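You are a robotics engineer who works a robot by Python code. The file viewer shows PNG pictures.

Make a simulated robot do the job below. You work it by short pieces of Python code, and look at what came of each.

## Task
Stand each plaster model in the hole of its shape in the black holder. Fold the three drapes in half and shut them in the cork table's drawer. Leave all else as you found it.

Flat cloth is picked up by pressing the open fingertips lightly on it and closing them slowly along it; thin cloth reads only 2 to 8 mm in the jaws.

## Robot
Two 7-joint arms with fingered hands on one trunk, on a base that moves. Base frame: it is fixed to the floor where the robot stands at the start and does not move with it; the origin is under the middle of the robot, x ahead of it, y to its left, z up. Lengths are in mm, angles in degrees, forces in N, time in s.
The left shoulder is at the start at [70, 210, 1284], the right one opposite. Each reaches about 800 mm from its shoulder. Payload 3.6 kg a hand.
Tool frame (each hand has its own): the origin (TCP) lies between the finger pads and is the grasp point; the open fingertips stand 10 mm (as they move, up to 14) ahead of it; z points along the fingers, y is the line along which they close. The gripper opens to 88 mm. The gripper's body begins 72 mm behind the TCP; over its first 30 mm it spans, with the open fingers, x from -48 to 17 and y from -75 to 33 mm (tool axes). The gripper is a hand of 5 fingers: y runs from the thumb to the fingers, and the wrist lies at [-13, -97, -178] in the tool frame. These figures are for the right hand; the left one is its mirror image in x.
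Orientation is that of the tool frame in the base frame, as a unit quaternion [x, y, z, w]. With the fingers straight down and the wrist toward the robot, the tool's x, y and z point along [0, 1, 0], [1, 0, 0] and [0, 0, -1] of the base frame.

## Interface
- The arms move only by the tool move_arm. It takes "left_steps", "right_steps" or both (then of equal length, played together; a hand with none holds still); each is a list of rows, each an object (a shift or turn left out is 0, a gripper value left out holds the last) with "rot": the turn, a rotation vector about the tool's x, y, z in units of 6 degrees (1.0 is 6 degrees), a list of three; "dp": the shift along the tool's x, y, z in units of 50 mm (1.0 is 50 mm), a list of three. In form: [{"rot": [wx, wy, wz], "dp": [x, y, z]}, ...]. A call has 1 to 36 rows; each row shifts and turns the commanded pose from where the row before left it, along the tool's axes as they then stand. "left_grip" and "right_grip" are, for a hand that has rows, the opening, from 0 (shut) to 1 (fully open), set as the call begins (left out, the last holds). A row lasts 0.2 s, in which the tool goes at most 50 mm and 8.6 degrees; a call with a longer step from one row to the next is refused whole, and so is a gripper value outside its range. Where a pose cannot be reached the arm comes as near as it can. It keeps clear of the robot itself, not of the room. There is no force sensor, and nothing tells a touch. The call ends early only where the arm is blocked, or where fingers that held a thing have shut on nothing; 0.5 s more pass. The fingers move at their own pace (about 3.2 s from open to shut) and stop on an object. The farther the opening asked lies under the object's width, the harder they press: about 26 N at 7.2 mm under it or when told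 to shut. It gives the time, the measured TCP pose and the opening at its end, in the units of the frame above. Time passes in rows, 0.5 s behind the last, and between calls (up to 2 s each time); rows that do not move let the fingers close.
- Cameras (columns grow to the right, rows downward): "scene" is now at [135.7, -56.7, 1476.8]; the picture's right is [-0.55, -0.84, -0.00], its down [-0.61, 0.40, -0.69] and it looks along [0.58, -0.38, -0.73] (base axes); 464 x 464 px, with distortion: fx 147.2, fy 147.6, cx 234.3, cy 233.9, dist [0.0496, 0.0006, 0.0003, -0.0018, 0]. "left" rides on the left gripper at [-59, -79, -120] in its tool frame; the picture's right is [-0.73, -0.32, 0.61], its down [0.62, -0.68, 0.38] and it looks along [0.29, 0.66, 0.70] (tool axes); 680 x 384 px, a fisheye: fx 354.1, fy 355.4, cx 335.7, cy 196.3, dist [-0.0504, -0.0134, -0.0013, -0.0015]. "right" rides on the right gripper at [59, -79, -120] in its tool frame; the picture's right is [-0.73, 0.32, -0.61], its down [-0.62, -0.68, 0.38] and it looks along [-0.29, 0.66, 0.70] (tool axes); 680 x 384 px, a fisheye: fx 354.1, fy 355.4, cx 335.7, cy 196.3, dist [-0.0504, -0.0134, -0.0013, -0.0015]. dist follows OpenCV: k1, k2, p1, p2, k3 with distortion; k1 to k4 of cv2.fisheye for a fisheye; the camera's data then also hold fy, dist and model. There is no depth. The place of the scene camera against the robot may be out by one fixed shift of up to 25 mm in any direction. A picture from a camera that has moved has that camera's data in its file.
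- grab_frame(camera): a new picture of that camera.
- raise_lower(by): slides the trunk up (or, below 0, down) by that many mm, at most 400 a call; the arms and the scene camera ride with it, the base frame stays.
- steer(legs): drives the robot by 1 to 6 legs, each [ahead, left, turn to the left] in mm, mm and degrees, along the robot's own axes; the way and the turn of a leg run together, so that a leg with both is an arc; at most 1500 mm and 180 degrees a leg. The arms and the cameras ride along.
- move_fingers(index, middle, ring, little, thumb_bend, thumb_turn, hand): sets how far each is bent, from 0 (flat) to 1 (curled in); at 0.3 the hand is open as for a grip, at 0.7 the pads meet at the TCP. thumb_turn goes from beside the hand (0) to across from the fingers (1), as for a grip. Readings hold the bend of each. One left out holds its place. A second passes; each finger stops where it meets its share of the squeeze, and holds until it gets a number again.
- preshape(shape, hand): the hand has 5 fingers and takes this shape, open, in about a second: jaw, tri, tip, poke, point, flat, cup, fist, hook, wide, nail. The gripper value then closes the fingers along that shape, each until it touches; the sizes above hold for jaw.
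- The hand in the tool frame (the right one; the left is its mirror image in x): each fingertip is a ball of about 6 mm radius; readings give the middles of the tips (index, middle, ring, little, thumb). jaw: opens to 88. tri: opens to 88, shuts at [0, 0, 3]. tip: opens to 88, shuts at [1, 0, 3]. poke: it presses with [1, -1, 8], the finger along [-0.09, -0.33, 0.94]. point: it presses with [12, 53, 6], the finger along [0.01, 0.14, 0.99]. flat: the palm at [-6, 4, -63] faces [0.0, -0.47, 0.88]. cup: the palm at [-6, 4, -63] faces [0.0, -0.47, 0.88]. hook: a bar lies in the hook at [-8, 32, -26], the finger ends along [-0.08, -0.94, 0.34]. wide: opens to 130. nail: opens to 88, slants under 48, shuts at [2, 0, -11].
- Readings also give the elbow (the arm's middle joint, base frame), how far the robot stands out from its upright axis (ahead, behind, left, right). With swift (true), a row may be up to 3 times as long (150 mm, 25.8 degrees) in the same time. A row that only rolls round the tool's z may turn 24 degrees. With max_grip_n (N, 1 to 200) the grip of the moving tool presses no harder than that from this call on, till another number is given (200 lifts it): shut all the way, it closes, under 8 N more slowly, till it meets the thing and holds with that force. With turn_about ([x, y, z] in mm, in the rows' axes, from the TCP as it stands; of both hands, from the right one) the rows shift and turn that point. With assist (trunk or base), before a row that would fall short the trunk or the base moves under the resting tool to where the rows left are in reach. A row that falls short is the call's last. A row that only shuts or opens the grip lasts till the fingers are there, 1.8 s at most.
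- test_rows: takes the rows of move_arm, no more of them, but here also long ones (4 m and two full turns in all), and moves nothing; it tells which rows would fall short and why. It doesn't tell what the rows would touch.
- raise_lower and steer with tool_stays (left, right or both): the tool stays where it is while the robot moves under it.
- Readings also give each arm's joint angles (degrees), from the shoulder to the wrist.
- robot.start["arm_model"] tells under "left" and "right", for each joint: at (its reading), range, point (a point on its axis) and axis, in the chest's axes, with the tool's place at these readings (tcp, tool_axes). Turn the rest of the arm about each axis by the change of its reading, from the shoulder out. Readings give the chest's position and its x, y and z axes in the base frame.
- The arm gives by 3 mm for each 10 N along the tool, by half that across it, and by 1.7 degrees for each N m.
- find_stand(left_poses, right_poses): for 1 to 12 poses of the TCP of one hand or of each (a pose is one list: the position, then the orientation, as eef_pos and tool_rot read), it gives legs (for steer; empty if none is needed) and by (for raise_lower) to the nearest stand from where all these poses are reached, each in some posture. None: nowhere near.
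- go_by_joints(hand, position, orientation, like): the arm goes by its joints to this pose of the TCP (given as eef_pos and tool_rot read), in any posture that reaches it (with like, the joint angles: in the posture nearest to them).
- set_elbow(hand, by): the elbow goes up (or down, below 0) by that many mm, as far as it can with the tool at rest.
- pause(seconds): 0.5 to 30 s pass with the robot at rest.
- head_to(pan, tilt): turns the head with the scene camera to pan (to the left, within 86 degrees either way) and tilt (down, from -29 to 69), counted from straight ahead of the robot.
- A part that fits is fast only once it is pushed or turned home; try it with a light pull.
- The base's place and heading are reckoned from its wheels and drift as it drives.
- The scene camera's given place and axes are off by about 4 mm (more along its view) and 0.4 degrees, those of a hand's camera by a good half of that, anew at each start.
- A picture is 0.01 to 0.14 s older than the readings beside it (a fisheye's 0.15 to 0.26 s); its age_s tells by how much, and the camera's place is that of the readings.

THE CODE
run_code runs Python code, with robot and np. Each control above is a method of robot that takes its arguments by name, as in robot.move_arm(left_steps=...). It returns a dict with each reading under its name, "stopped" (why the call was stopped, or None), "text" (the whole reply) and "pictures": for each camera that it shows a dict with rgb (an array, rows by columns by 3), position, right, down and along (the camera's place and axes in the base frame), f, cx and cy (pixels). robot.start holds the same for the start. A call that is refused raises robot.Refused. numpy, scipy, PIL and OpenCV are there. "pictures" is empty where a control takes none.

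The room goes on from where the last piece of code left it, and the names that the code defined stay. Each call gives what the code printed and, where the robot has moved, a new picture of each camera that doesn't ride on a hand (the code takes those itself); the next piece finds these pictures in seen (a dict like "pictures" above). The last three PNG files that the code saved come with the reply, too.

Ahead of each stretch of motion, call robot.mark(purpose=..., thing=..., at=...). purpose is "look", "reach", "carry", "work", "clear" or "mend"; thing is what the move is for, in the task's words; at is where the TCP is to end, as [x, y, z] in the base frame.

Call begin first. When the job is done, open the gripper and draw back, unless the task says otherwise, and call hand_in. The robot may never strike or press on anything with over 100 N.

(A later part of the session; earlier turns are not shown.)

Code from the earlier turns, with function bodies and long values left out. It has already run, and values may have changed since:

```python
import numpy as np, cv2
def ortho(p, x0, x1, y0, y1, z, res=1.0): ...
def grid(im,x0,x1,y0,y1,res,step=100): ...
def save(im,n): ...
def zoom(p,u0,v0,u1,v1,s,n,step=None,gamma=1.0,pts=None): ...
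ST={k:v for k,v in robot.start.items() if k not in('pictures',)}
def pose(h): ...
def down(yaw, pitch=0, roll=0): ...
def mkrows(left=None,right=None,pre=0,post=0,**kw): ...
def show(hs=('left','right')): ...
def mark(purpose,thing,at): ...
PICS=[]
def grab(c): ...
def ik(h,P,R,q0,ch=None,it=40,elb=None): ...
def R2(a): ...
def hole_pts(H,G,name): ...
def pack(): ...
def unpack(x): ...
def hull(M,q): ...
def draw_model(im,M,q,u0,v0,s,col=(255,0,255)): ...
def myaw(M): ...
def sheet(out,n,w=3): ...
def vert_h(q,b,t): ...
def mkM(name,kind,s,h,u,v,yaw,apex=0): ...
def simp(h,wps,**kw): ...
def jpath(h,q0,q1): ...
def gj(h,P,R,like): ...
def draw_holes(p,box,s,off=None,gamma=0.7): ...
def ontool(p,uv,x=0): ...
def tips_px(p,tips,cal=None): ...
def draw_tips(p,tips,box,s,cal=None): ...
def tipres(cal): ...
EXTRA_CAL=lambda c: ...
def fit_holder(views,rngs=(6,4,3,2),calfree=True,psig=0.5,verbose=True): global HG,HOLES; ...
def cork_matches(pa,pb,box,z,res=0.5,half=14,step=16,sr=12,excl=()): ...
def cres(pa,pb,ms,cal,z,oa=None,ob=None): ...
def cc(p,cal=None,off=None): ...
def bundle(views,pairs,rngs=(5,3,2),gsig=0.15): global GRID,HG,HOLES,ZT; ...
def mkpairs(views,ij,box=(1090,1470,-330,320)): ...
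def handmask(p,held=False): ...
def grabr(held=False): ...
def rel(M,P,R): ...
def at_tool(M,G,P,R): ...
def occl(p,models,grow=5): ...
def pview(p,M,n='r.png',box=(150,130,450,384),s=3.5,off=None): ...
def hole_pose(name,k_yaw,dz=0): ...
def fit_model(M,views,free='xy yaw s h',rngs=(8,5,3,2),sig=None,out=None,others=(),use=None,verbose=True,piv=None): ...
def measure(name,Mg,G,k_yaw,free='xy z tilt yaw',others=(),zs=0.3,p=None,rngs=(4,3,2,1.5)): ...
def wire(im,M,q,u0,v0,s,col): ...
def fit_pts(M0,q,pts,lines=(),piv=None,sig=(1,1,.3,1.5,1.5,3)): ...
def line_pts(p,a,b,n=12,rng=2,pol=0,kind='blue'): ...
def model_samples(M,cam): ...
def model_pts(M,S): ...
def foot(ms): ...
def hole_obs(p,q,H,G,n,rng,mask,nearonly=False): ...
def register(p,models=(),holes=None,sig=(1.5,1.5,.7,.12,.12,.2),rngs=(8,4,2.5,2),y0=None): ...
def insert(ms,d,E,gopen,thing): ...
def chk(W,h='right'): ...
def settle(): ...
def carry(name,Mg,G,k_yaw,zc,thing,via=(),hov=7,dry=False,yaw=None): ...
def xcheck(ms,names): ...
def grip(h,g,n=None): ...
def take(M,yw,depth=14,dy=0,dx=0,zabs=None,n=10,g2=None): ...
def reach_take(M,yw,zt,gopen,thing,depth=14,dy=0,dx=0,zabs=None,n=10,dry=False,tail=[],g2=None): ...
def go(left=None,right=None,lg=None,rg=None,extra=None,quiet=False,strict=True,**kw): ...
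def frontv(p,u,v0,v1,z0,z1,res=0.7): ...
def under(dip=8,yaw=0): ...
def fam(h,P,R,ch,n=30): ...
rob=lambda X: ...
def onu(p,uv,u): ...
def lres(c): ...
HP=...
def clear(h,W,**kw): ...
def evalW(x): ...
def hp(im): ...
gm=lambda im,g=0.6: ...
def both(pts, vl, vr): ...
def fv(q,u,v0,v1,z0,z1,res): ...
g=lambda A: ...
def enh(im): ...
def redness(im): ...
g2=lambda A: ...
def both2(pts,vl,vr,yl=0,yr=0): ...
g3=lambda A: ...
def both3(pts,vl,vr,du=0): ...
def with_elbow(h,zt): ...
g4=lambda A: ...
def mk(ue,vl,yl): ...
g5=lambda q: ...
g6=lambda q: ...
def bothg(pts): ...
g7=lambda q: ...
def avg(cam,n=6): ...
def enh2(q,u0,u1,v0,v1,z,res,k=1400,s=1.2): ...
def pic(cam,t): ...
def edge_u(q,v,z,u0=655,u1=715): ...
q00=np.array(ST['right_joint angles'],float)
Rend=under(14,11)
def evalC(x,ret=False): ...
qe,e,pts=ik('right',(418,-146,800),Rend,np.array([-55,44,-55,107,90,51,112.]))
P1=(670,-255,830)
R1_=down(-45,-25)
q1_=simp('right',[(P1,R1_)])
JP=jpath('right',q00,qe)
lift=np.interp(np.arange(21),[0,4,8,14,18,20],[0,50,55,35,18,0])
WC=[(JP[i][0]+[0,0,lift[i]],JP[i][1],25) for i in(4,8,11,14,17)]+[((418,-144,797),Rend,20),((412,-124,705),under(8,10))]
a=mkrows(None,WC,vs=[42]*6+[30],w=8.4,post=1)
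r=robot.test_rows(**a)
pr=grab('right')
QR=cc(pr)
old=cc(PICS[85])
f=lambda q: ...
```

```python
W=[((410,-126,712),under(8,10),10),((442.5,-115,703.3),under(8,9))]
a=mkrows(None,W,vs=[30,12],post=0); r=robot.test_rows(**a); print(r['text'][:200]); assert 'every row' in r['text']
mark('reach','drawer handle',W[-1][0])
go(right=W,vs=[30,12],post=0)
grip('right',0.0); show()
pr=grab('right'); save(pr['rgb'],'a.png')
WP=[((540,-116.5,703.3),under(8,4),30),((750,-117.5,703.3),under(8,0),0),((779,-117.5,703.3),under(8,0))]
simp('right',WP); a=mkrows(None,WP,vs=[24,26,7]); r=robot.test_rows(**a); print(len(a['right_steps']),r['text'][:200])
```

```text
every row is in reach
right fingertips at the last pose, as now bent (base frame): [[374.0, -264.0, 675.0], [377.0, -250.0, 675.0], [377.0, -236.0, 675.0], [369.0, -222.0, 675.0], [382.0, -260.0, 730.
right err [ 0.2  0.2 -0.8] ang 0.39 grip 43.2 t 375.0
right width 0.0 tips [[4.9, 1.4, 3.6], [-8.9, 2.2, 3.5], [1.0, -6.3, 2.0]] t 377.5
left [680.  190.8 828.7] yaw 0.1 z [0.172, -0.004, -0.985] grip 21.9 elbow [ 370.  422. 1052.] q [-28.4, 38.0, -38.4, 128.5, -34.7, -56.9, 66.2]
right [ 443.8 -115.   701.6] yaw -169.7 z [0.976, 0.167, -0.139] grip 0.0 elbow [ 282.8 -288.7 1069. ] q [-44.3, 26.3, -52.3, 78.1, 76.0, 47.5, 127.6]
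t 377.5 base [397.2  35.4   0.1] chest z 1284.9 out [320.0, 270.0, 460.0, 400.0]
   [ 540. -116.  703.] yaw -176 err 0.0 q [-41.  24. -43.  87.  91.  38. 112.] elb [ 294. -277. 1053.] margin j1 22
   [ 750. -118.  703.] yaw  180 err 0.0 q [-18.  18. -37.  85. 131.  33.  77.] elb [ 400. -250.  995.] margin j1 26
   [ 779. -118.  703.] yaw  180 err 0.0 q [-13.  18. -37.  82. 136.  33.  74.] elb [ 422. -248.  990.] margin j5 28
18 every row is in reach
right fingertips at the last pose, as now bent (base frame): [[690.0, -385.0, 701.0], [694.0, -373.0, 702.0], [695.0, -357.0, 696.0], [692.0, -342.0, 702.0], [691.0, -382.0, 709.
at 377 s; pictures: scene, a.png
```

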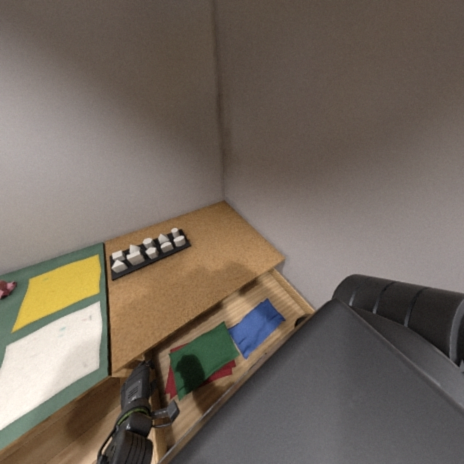

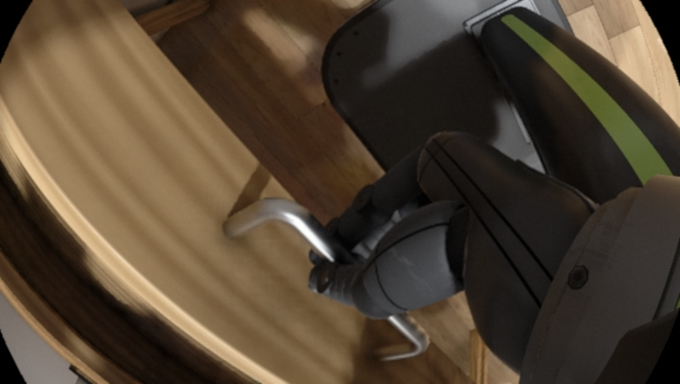

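```python
mark('work','drawer',WP[-1][0])
go(right=WP,vs=[24,26,7],post=1,strict=False); show(); print(ST['right_fingertips'])
pr=grab('right'); pl=grab('left'); save(np.vstack([gm(pr['rgb'],0.7),gm(pl['rgb'],0.7)]),'a.png')
QR=cc(pr)
f=lambda q:grid(gm(ortho(q,730,850,-220,0,704.5,0.3),0.6),730,850,-220,0,0.3,20)
print([(p['i'],round(p['t']),np.round(p['tcp'][0])) for p in PICS[60:82] if p['cam']=='right'])
save(f(QR),'b.png')
```

```text
right err [-1.5 -3.2 -1.1] ang 1.13 grip 0.0 t 381.9
left [680.4 191.  828.4] yaw -0.0 z [0.172, -0.004, -0.985] grip 21.9 elbow [ 370.  422. 1051.] q [-28.4, 38.0, -38.4, 128.6, -34.7, -57.0, 66.1]
right [ 777.5 -120.7  702.2] yaw 174.4 z [0.989, -0.013, -0.144] grip 0.0 elbow [ 424.2 -253.2  991. ] q [-13.2, 18.5, -38.1, 82.7, 135.8, 34.1, 75.7]
t 381.9 base [397.2  35.4   0.1] chest z 1284.4 out [390.0, 270.0, 460.0, 370.0]
[[4.9, 1.4, 3.6], [-7.7, -0.1, 2.3], [-23.0, 1.7, -1.8], [-36.0, 4.5, -11.1], [0.4, -0.4, -1.1]]
[(60, 144, array([1248.,   31.,  847.])), (61, 149, array([1147., -295.,  845.])), (62, 152, array([1146., -294.,  815.])), (63, 157, array([1173.,   32.,  839.])), (64, 159, array([1174.,   32.,  824.])), (65, 161, array([1174.,   32.,  824.])), (66, 164, array([1375., -108.,  844.])), (67, 167, array([1375., -106.,  817.])), (68, 171, array([1174.,  -41.,  838.])), (69, 173, array([1175.,  -42.,  825.])), (70, 175, array([1175.,  -42.,  825.])), (71, 176, array([1145.,  -57.,  895.])), (73, 179, array([ 641., -383.,  895.])), (74, 183, array([ 705., -115.,  708.])), (75, 188, array([ 777., -117.,  703.])), (76, 192, array([ 548., -116.,  704.])), (78, 194, array([ 533., -116.,  703.])), (80, 197, array([ 448., -114.,  703.]))]
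at 382 s; pictures: scene, a.png, b.png
```

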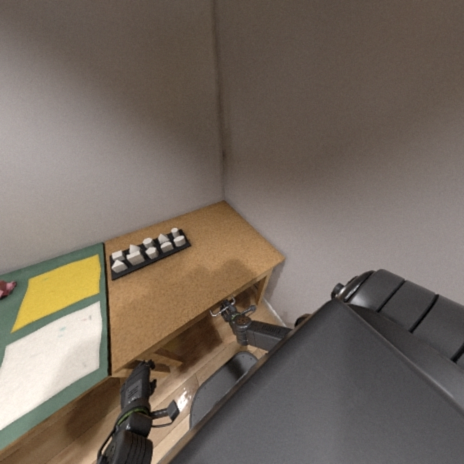

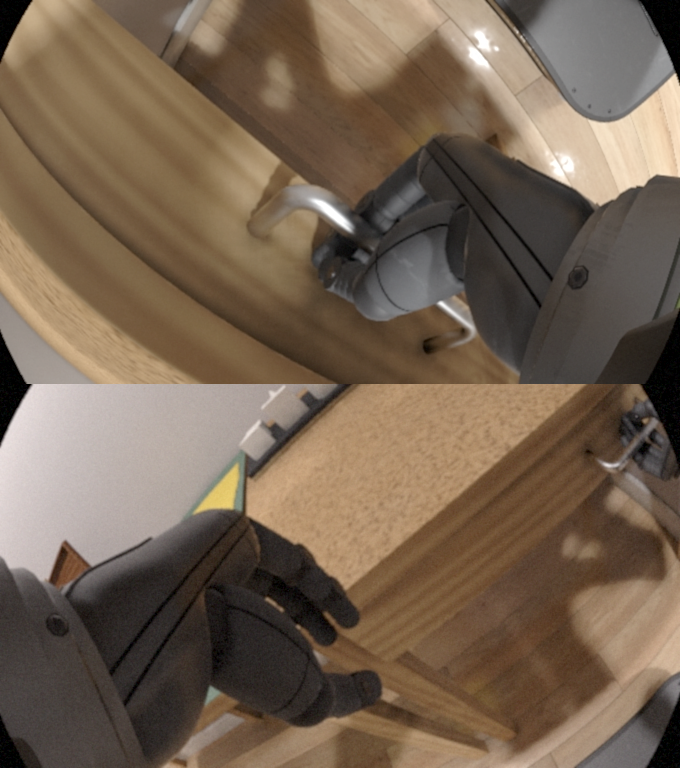

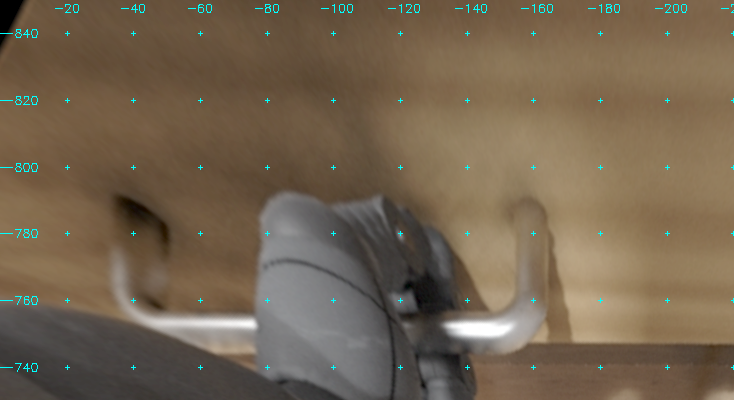

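```python
ref=f(cc(PICS[75]))
p0,R0=pose('right')
mark('work','drawer',p0+[22,0,0])
go(right=[(p0+[22,1.5,0],R0)],v=5,post=1,strict=False); show(); print(ST['right_fingertips'])
pr=grab('right'); save(np.vstack([f(cc(pr)),ref]),'b.png'); save(np.vstack([gm(pr['rgb'],0.7),gm(PICS[75]['rgb'],0.7)]),'a.png')
```

```text
right err [-0.  -0.7 -0.9] ang 0.16 grip 0.0 t 384.0
left [680.8 190.9 828.3] yaw -0.0 z [0.171, -0.003, -0.985] grip 21.9 elbow [ 370.  422. 1051.] q [-28.4, 38.0, -38.4, 128.6, -34.7, -57.0, 66.1]
right [ 799.4 -119.9  701.3] yaw 174.3 z [0.99, -0.011, -0.142] grip 0.0 elbow [ 440.5 -248.3  987. ] q [-9.9, 17.7, -38.3, 80.1, 138.2, 33.6, 74.0]
t 384.0 base [397.1  35.3   0.1] chest z 1284.3 out [410.0, 270.0, 460.0, 360.0]
[[7.4, 3.5, 3.7], [-8.9, -1.6, 2.4], [-22.9, 3.4, 0.6], [-35.2, 5.5, -9.8], [-0.9, -2.9, -0.4]]
at 384 s; pictures: scene, b.png, a.png
```

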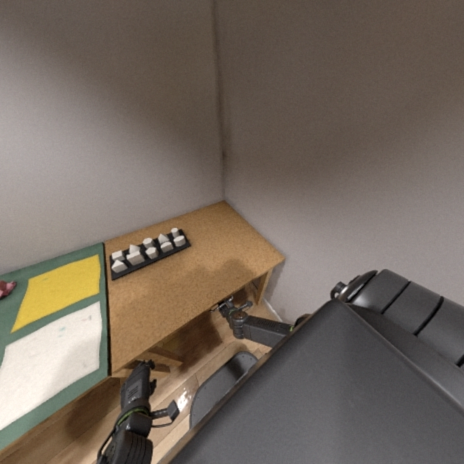

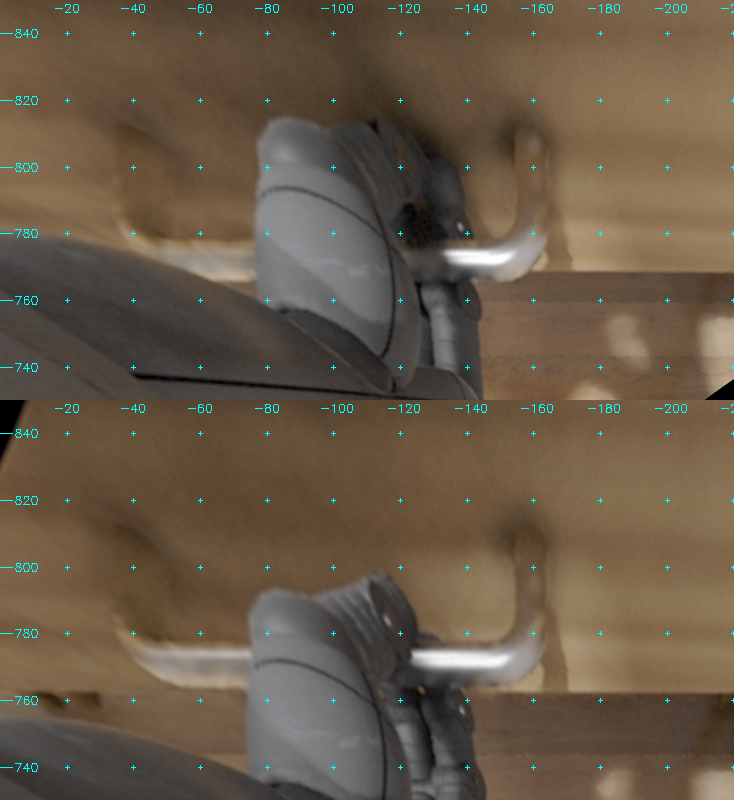

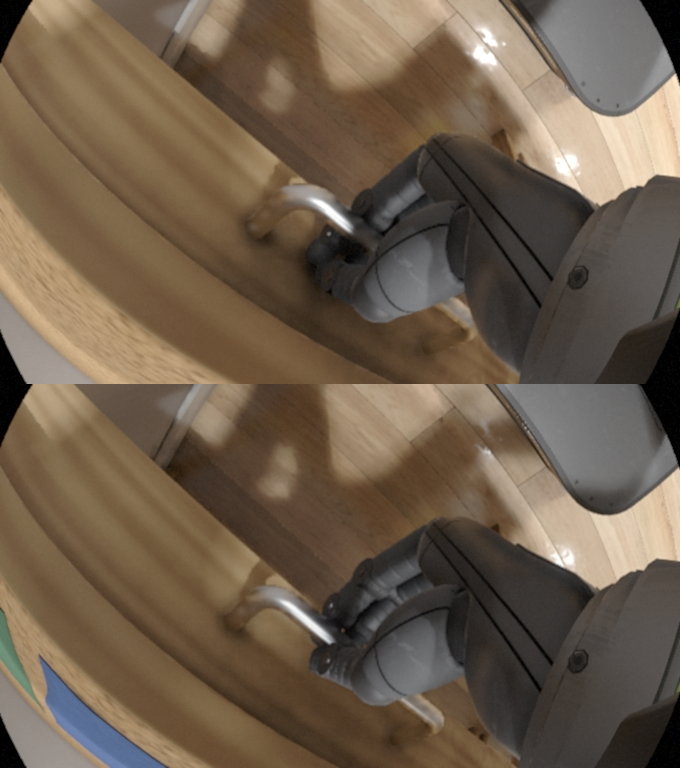

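```python
p0,R0=pose('right')
mark('work','drawer',p0+[3,0,0])
go(right=[(p0+[3,0,0],R0)],v=2,post=1,strict=False); print(pose('right')[0]-p0, ST['right_fingertips'])
pr=grab('right'); save(np.vstack([f(cc(pr)),ref]),'b.png')
```

```text
right err [-0.7  0.  -0.2] ang 0.00 grip 0.0 t 384.8
[ 2.3  0.  -0.2] [[5.0, 2.8, 4.0], [-8.9, -1.6, 2.4], [-22.9, 3.4, 0.6], [-34.7, 4.9, -10.1], [-1.4, -3.9, 0.3]]
at 385 s; pictures: scene, b.png
```

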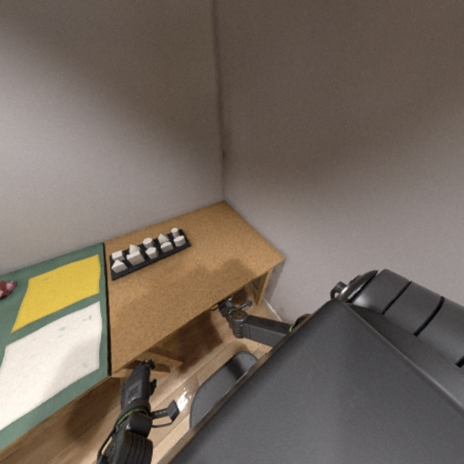

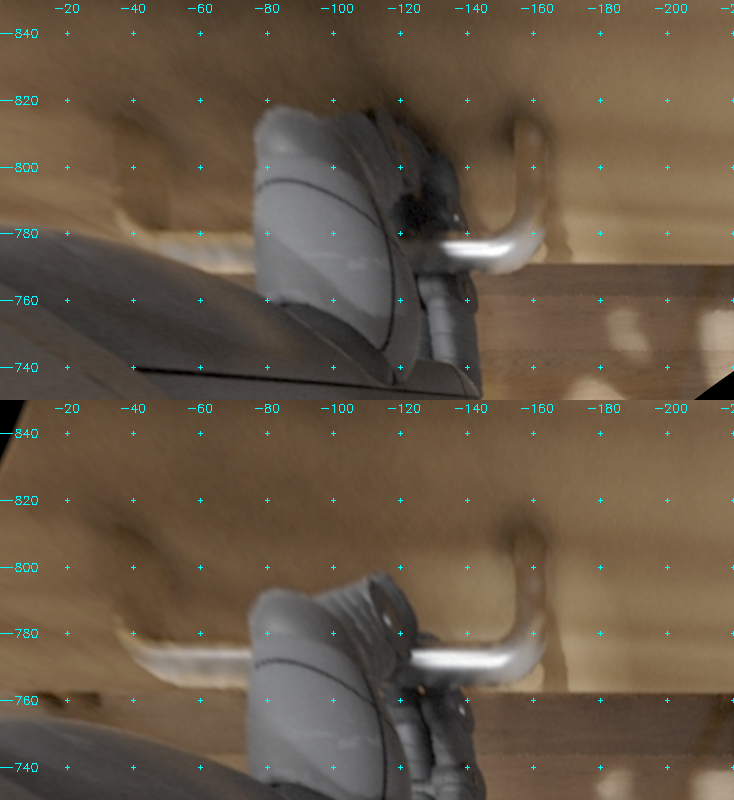

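```python
p0,R0=pose('right')
mark('work','drawer',p0+[5,0,0])
go(right=[(p0+[5,0,0],R0)],v=2,post=1,strict=False); print(pose('right')[0]-p0, ST['right_fingertips'])
pr=grab('right'); save(np.vstack([f(cc(pr)),f(cc(PICS[74]))]),'b.png')
```

```text
right err [-4.5  0.1 -0.5] ang 0.23 grip 0.0 t 386.4
[ 0.5  0.1 -0.5] [[5.5, 1.3, 2.3], [-9.6, -1.0, 1.4], [-23.1, -2.2, -2.0], [-35.2, 3.6, -10.2], [-1.0, 4.3, -3.3]]
at 386 s; pictures: scene, b.png
```

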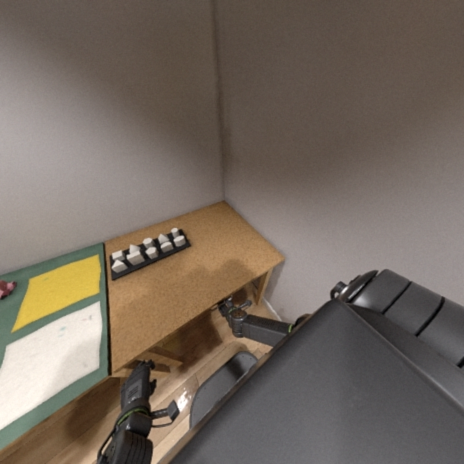

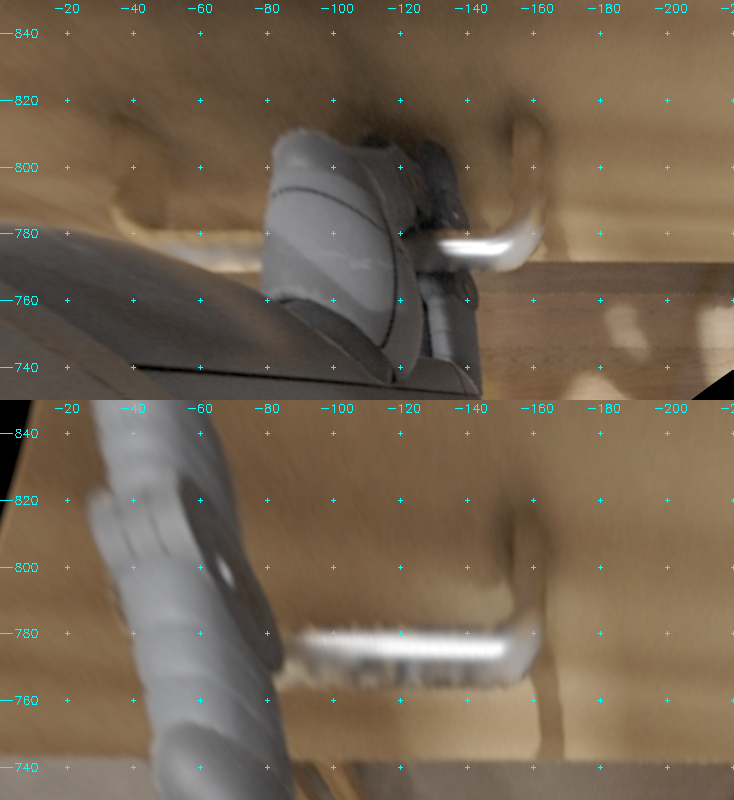

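```python
p0,R0=pose('right')
mark('clear','drawer handle',(735,-120,703))
go(right=[(p0+[-7,0,1],R0)],rg=0.38,v=4,ease=False,post=3,extra={'max_grip_n':200})
print(ST['right_fingertips'])
assert ST['right_grip_width']>26
go(right=[((738,-120,703),R0)],v=16,post=0)
mark('clear','drawer',(620,-190,790))
WR=[((690,-135,720),under(10,2),30),((620,-190,790),under(14,5))]; WL=[((660,205,840),down(0,10)),((620,240,860),down(0,10))]
simp('right',WR); simp('left',WL)
a=mkrows(WL,WR,v=30,post=1); r=robot.test_rows(**a); print(r['text'][:100]); assert 'every row' in r['text']
go(left=WL,right=WR,lg=1.0,rg=1.0,v=20,post=2); settle(); show()
pr=avg('right',4); pl=avg('left',4); psa=avg('scene',6)
save(np.vstack([gm(pl['rgb'],0.7),gm(pr['rgb'],0.7)]),'a.png')
save(np.vstack([f(cc(pr)),f(cc(PICS[74]))]),'b.png'); zoom(psa,0,180,320,440,3,'c.png',step=40)
```

```text
right err [2.8 1.  1.5] ang 0.16 grip 36.0 t 388.1
[[5.2, 23.2, 3.3], [-8.6, 21.2, 3.4], [-23.1, 23.4, -0.3], [-36.6, 23.6, -10.4], [0.3, -23.6, 1.8]]
right err [ 1.9 -0.6  0.2] ang 0.20 grip 33.0 t 390.3
   [ 690 -135  720] yaw -178 err 0.0 q [-27.  26. -38.  95. 131.  35.  78.] elb [ 360. -288. 1021.] margin j5 33
   [ 620 -190  790] yaw -175 err 0.0 q [-44.  44. -33. 118. 137.  40.  78.] elb [ 324. -374. 1102.] margin j1 22
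   [660 205 840] yaw    0 err 0.0 q [-33.  41. -37. 132. -36. -57.  68.] elb [ 356.  439. 1068.] margin j4 12
   [620 240 860] yaw    0 err 0.0 q [-46.  51. -31. 138. -42. -55.  77.] elb [ 338.  478. 1121.] margin j4 6
every row is in reach
left fingertips at the last pose, as now bent (base frame): [[679.0, 2.0, 861.
left err [-0.5 -0.6  0.5] ang 0.24 grip 79.5 t 392.7
right err [ 0.2 -0.1  1.1] ang 0.43 grip 81.6 t 392.7
left [619.6 239.3 860.4] yaw -0.0 z [0.177, 0.003, -0.984] grip 79.5 elbow [ 336.   474.5 1124. ] q [-46.9, 50.2, -30.6, 138.4, -43.2, -54.3, 77.3]
right [ 620.4 -190.   791.1] yaw -173.7 z [0.966, 0.09, -0.243] grip 81.6 elbow [ 327.6 -376.7 1102. ] q [-43.9, 44.7, -33.9, 118.4, 136.6, 40.4, 78.0]
t 393.5 base [397.2  35.4   0.1] chest z 1284.3 out [280.0, 270.0, 510.0, 490.0]
at 398 s; pictures: scene, a.png, b.png, c.png
```

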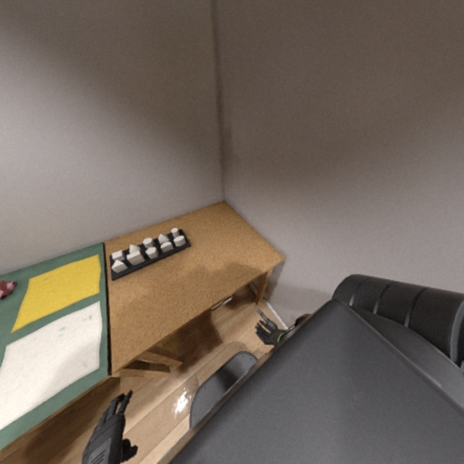

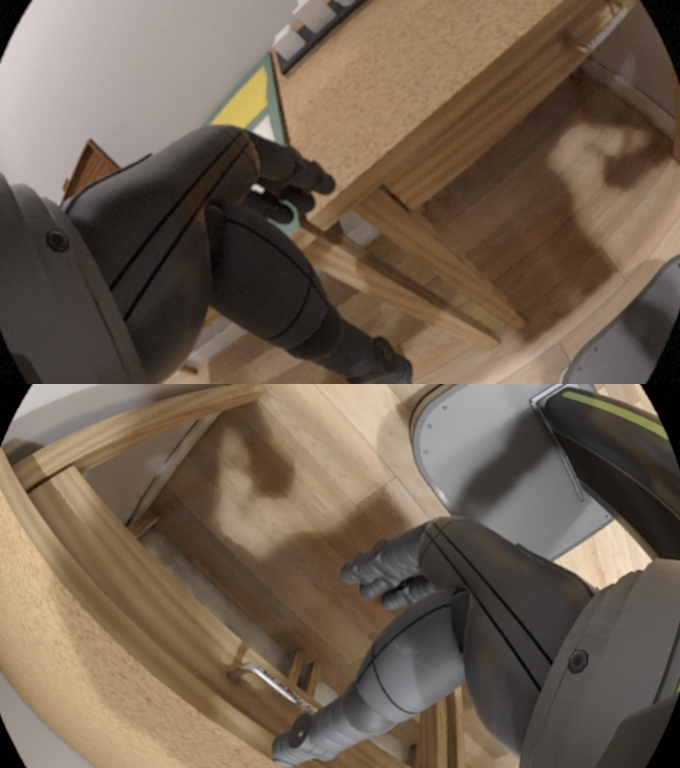

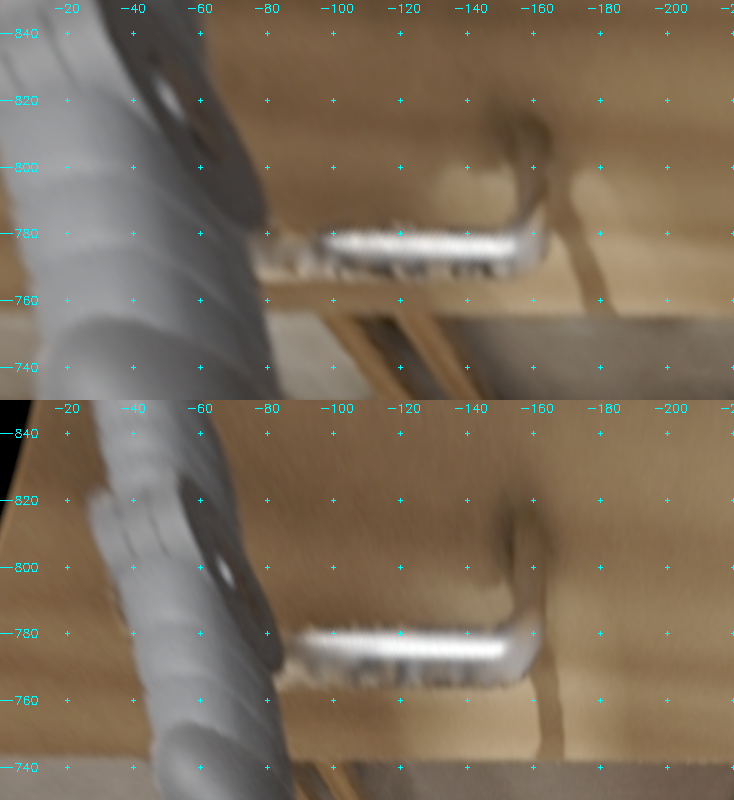

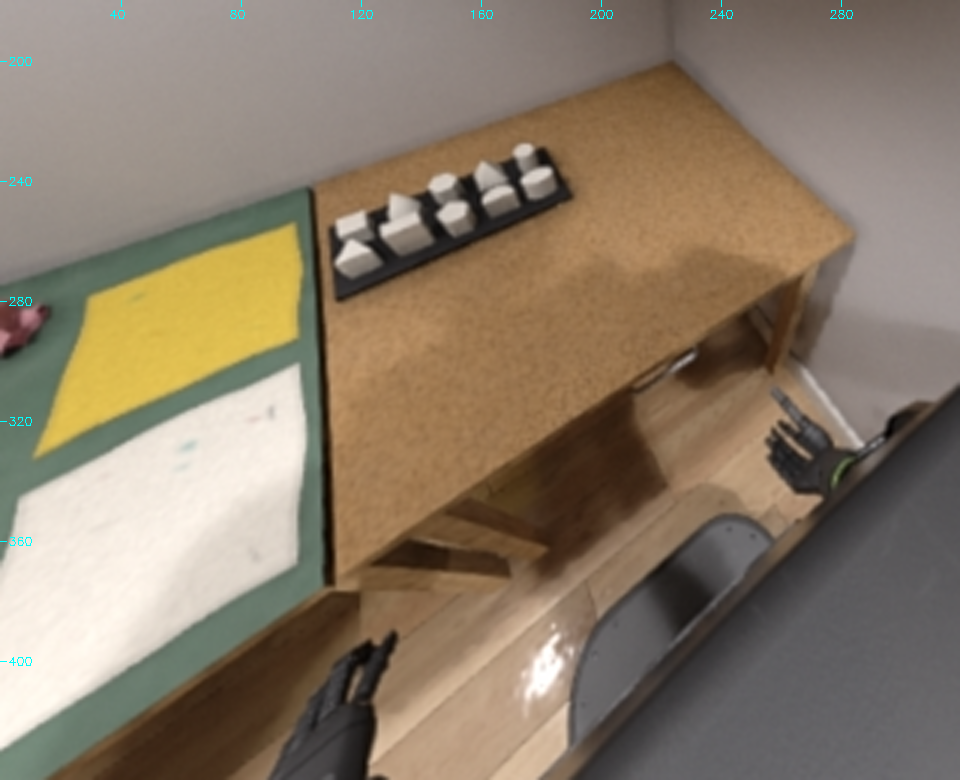

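```python
A=zoom(psa,100,220,200,290,8,None); B=zoom(PICS[82],100,220,200,290,8,None)
save(np.vstack([A,B]),'a.png')
```

```text
at 398 s; pictures: a.png
```

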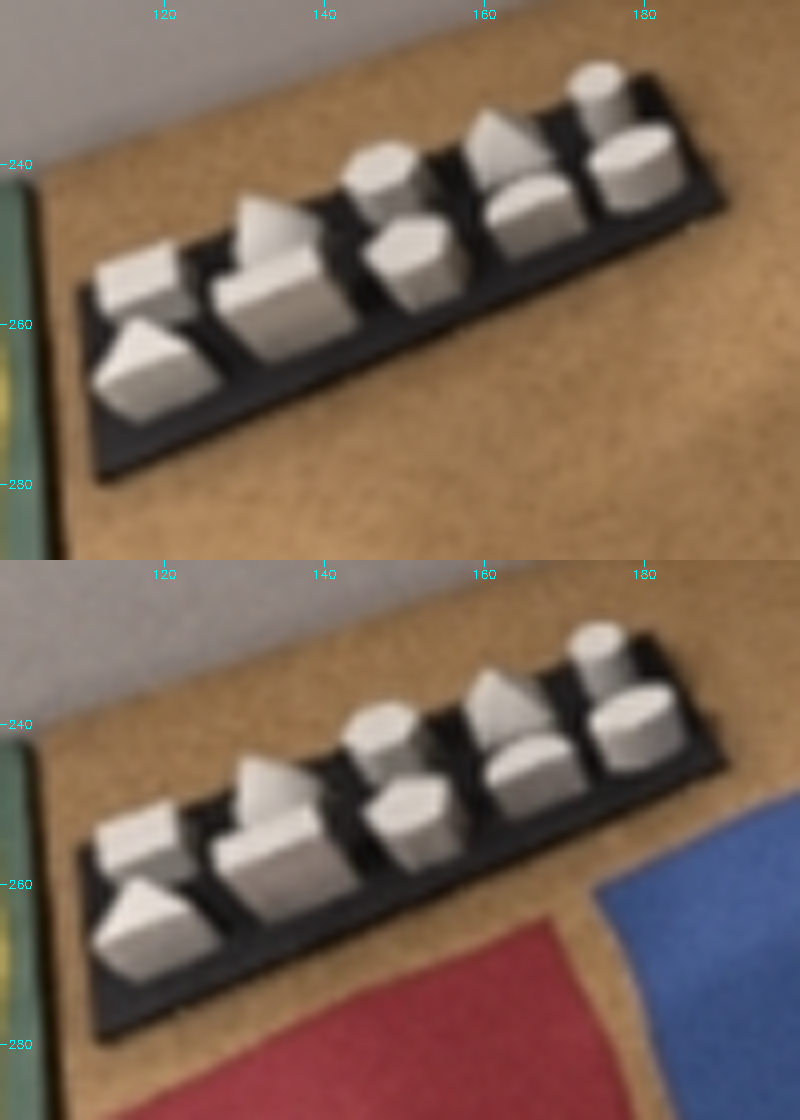

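Request:
hand_in()

```text
Handed in.
```

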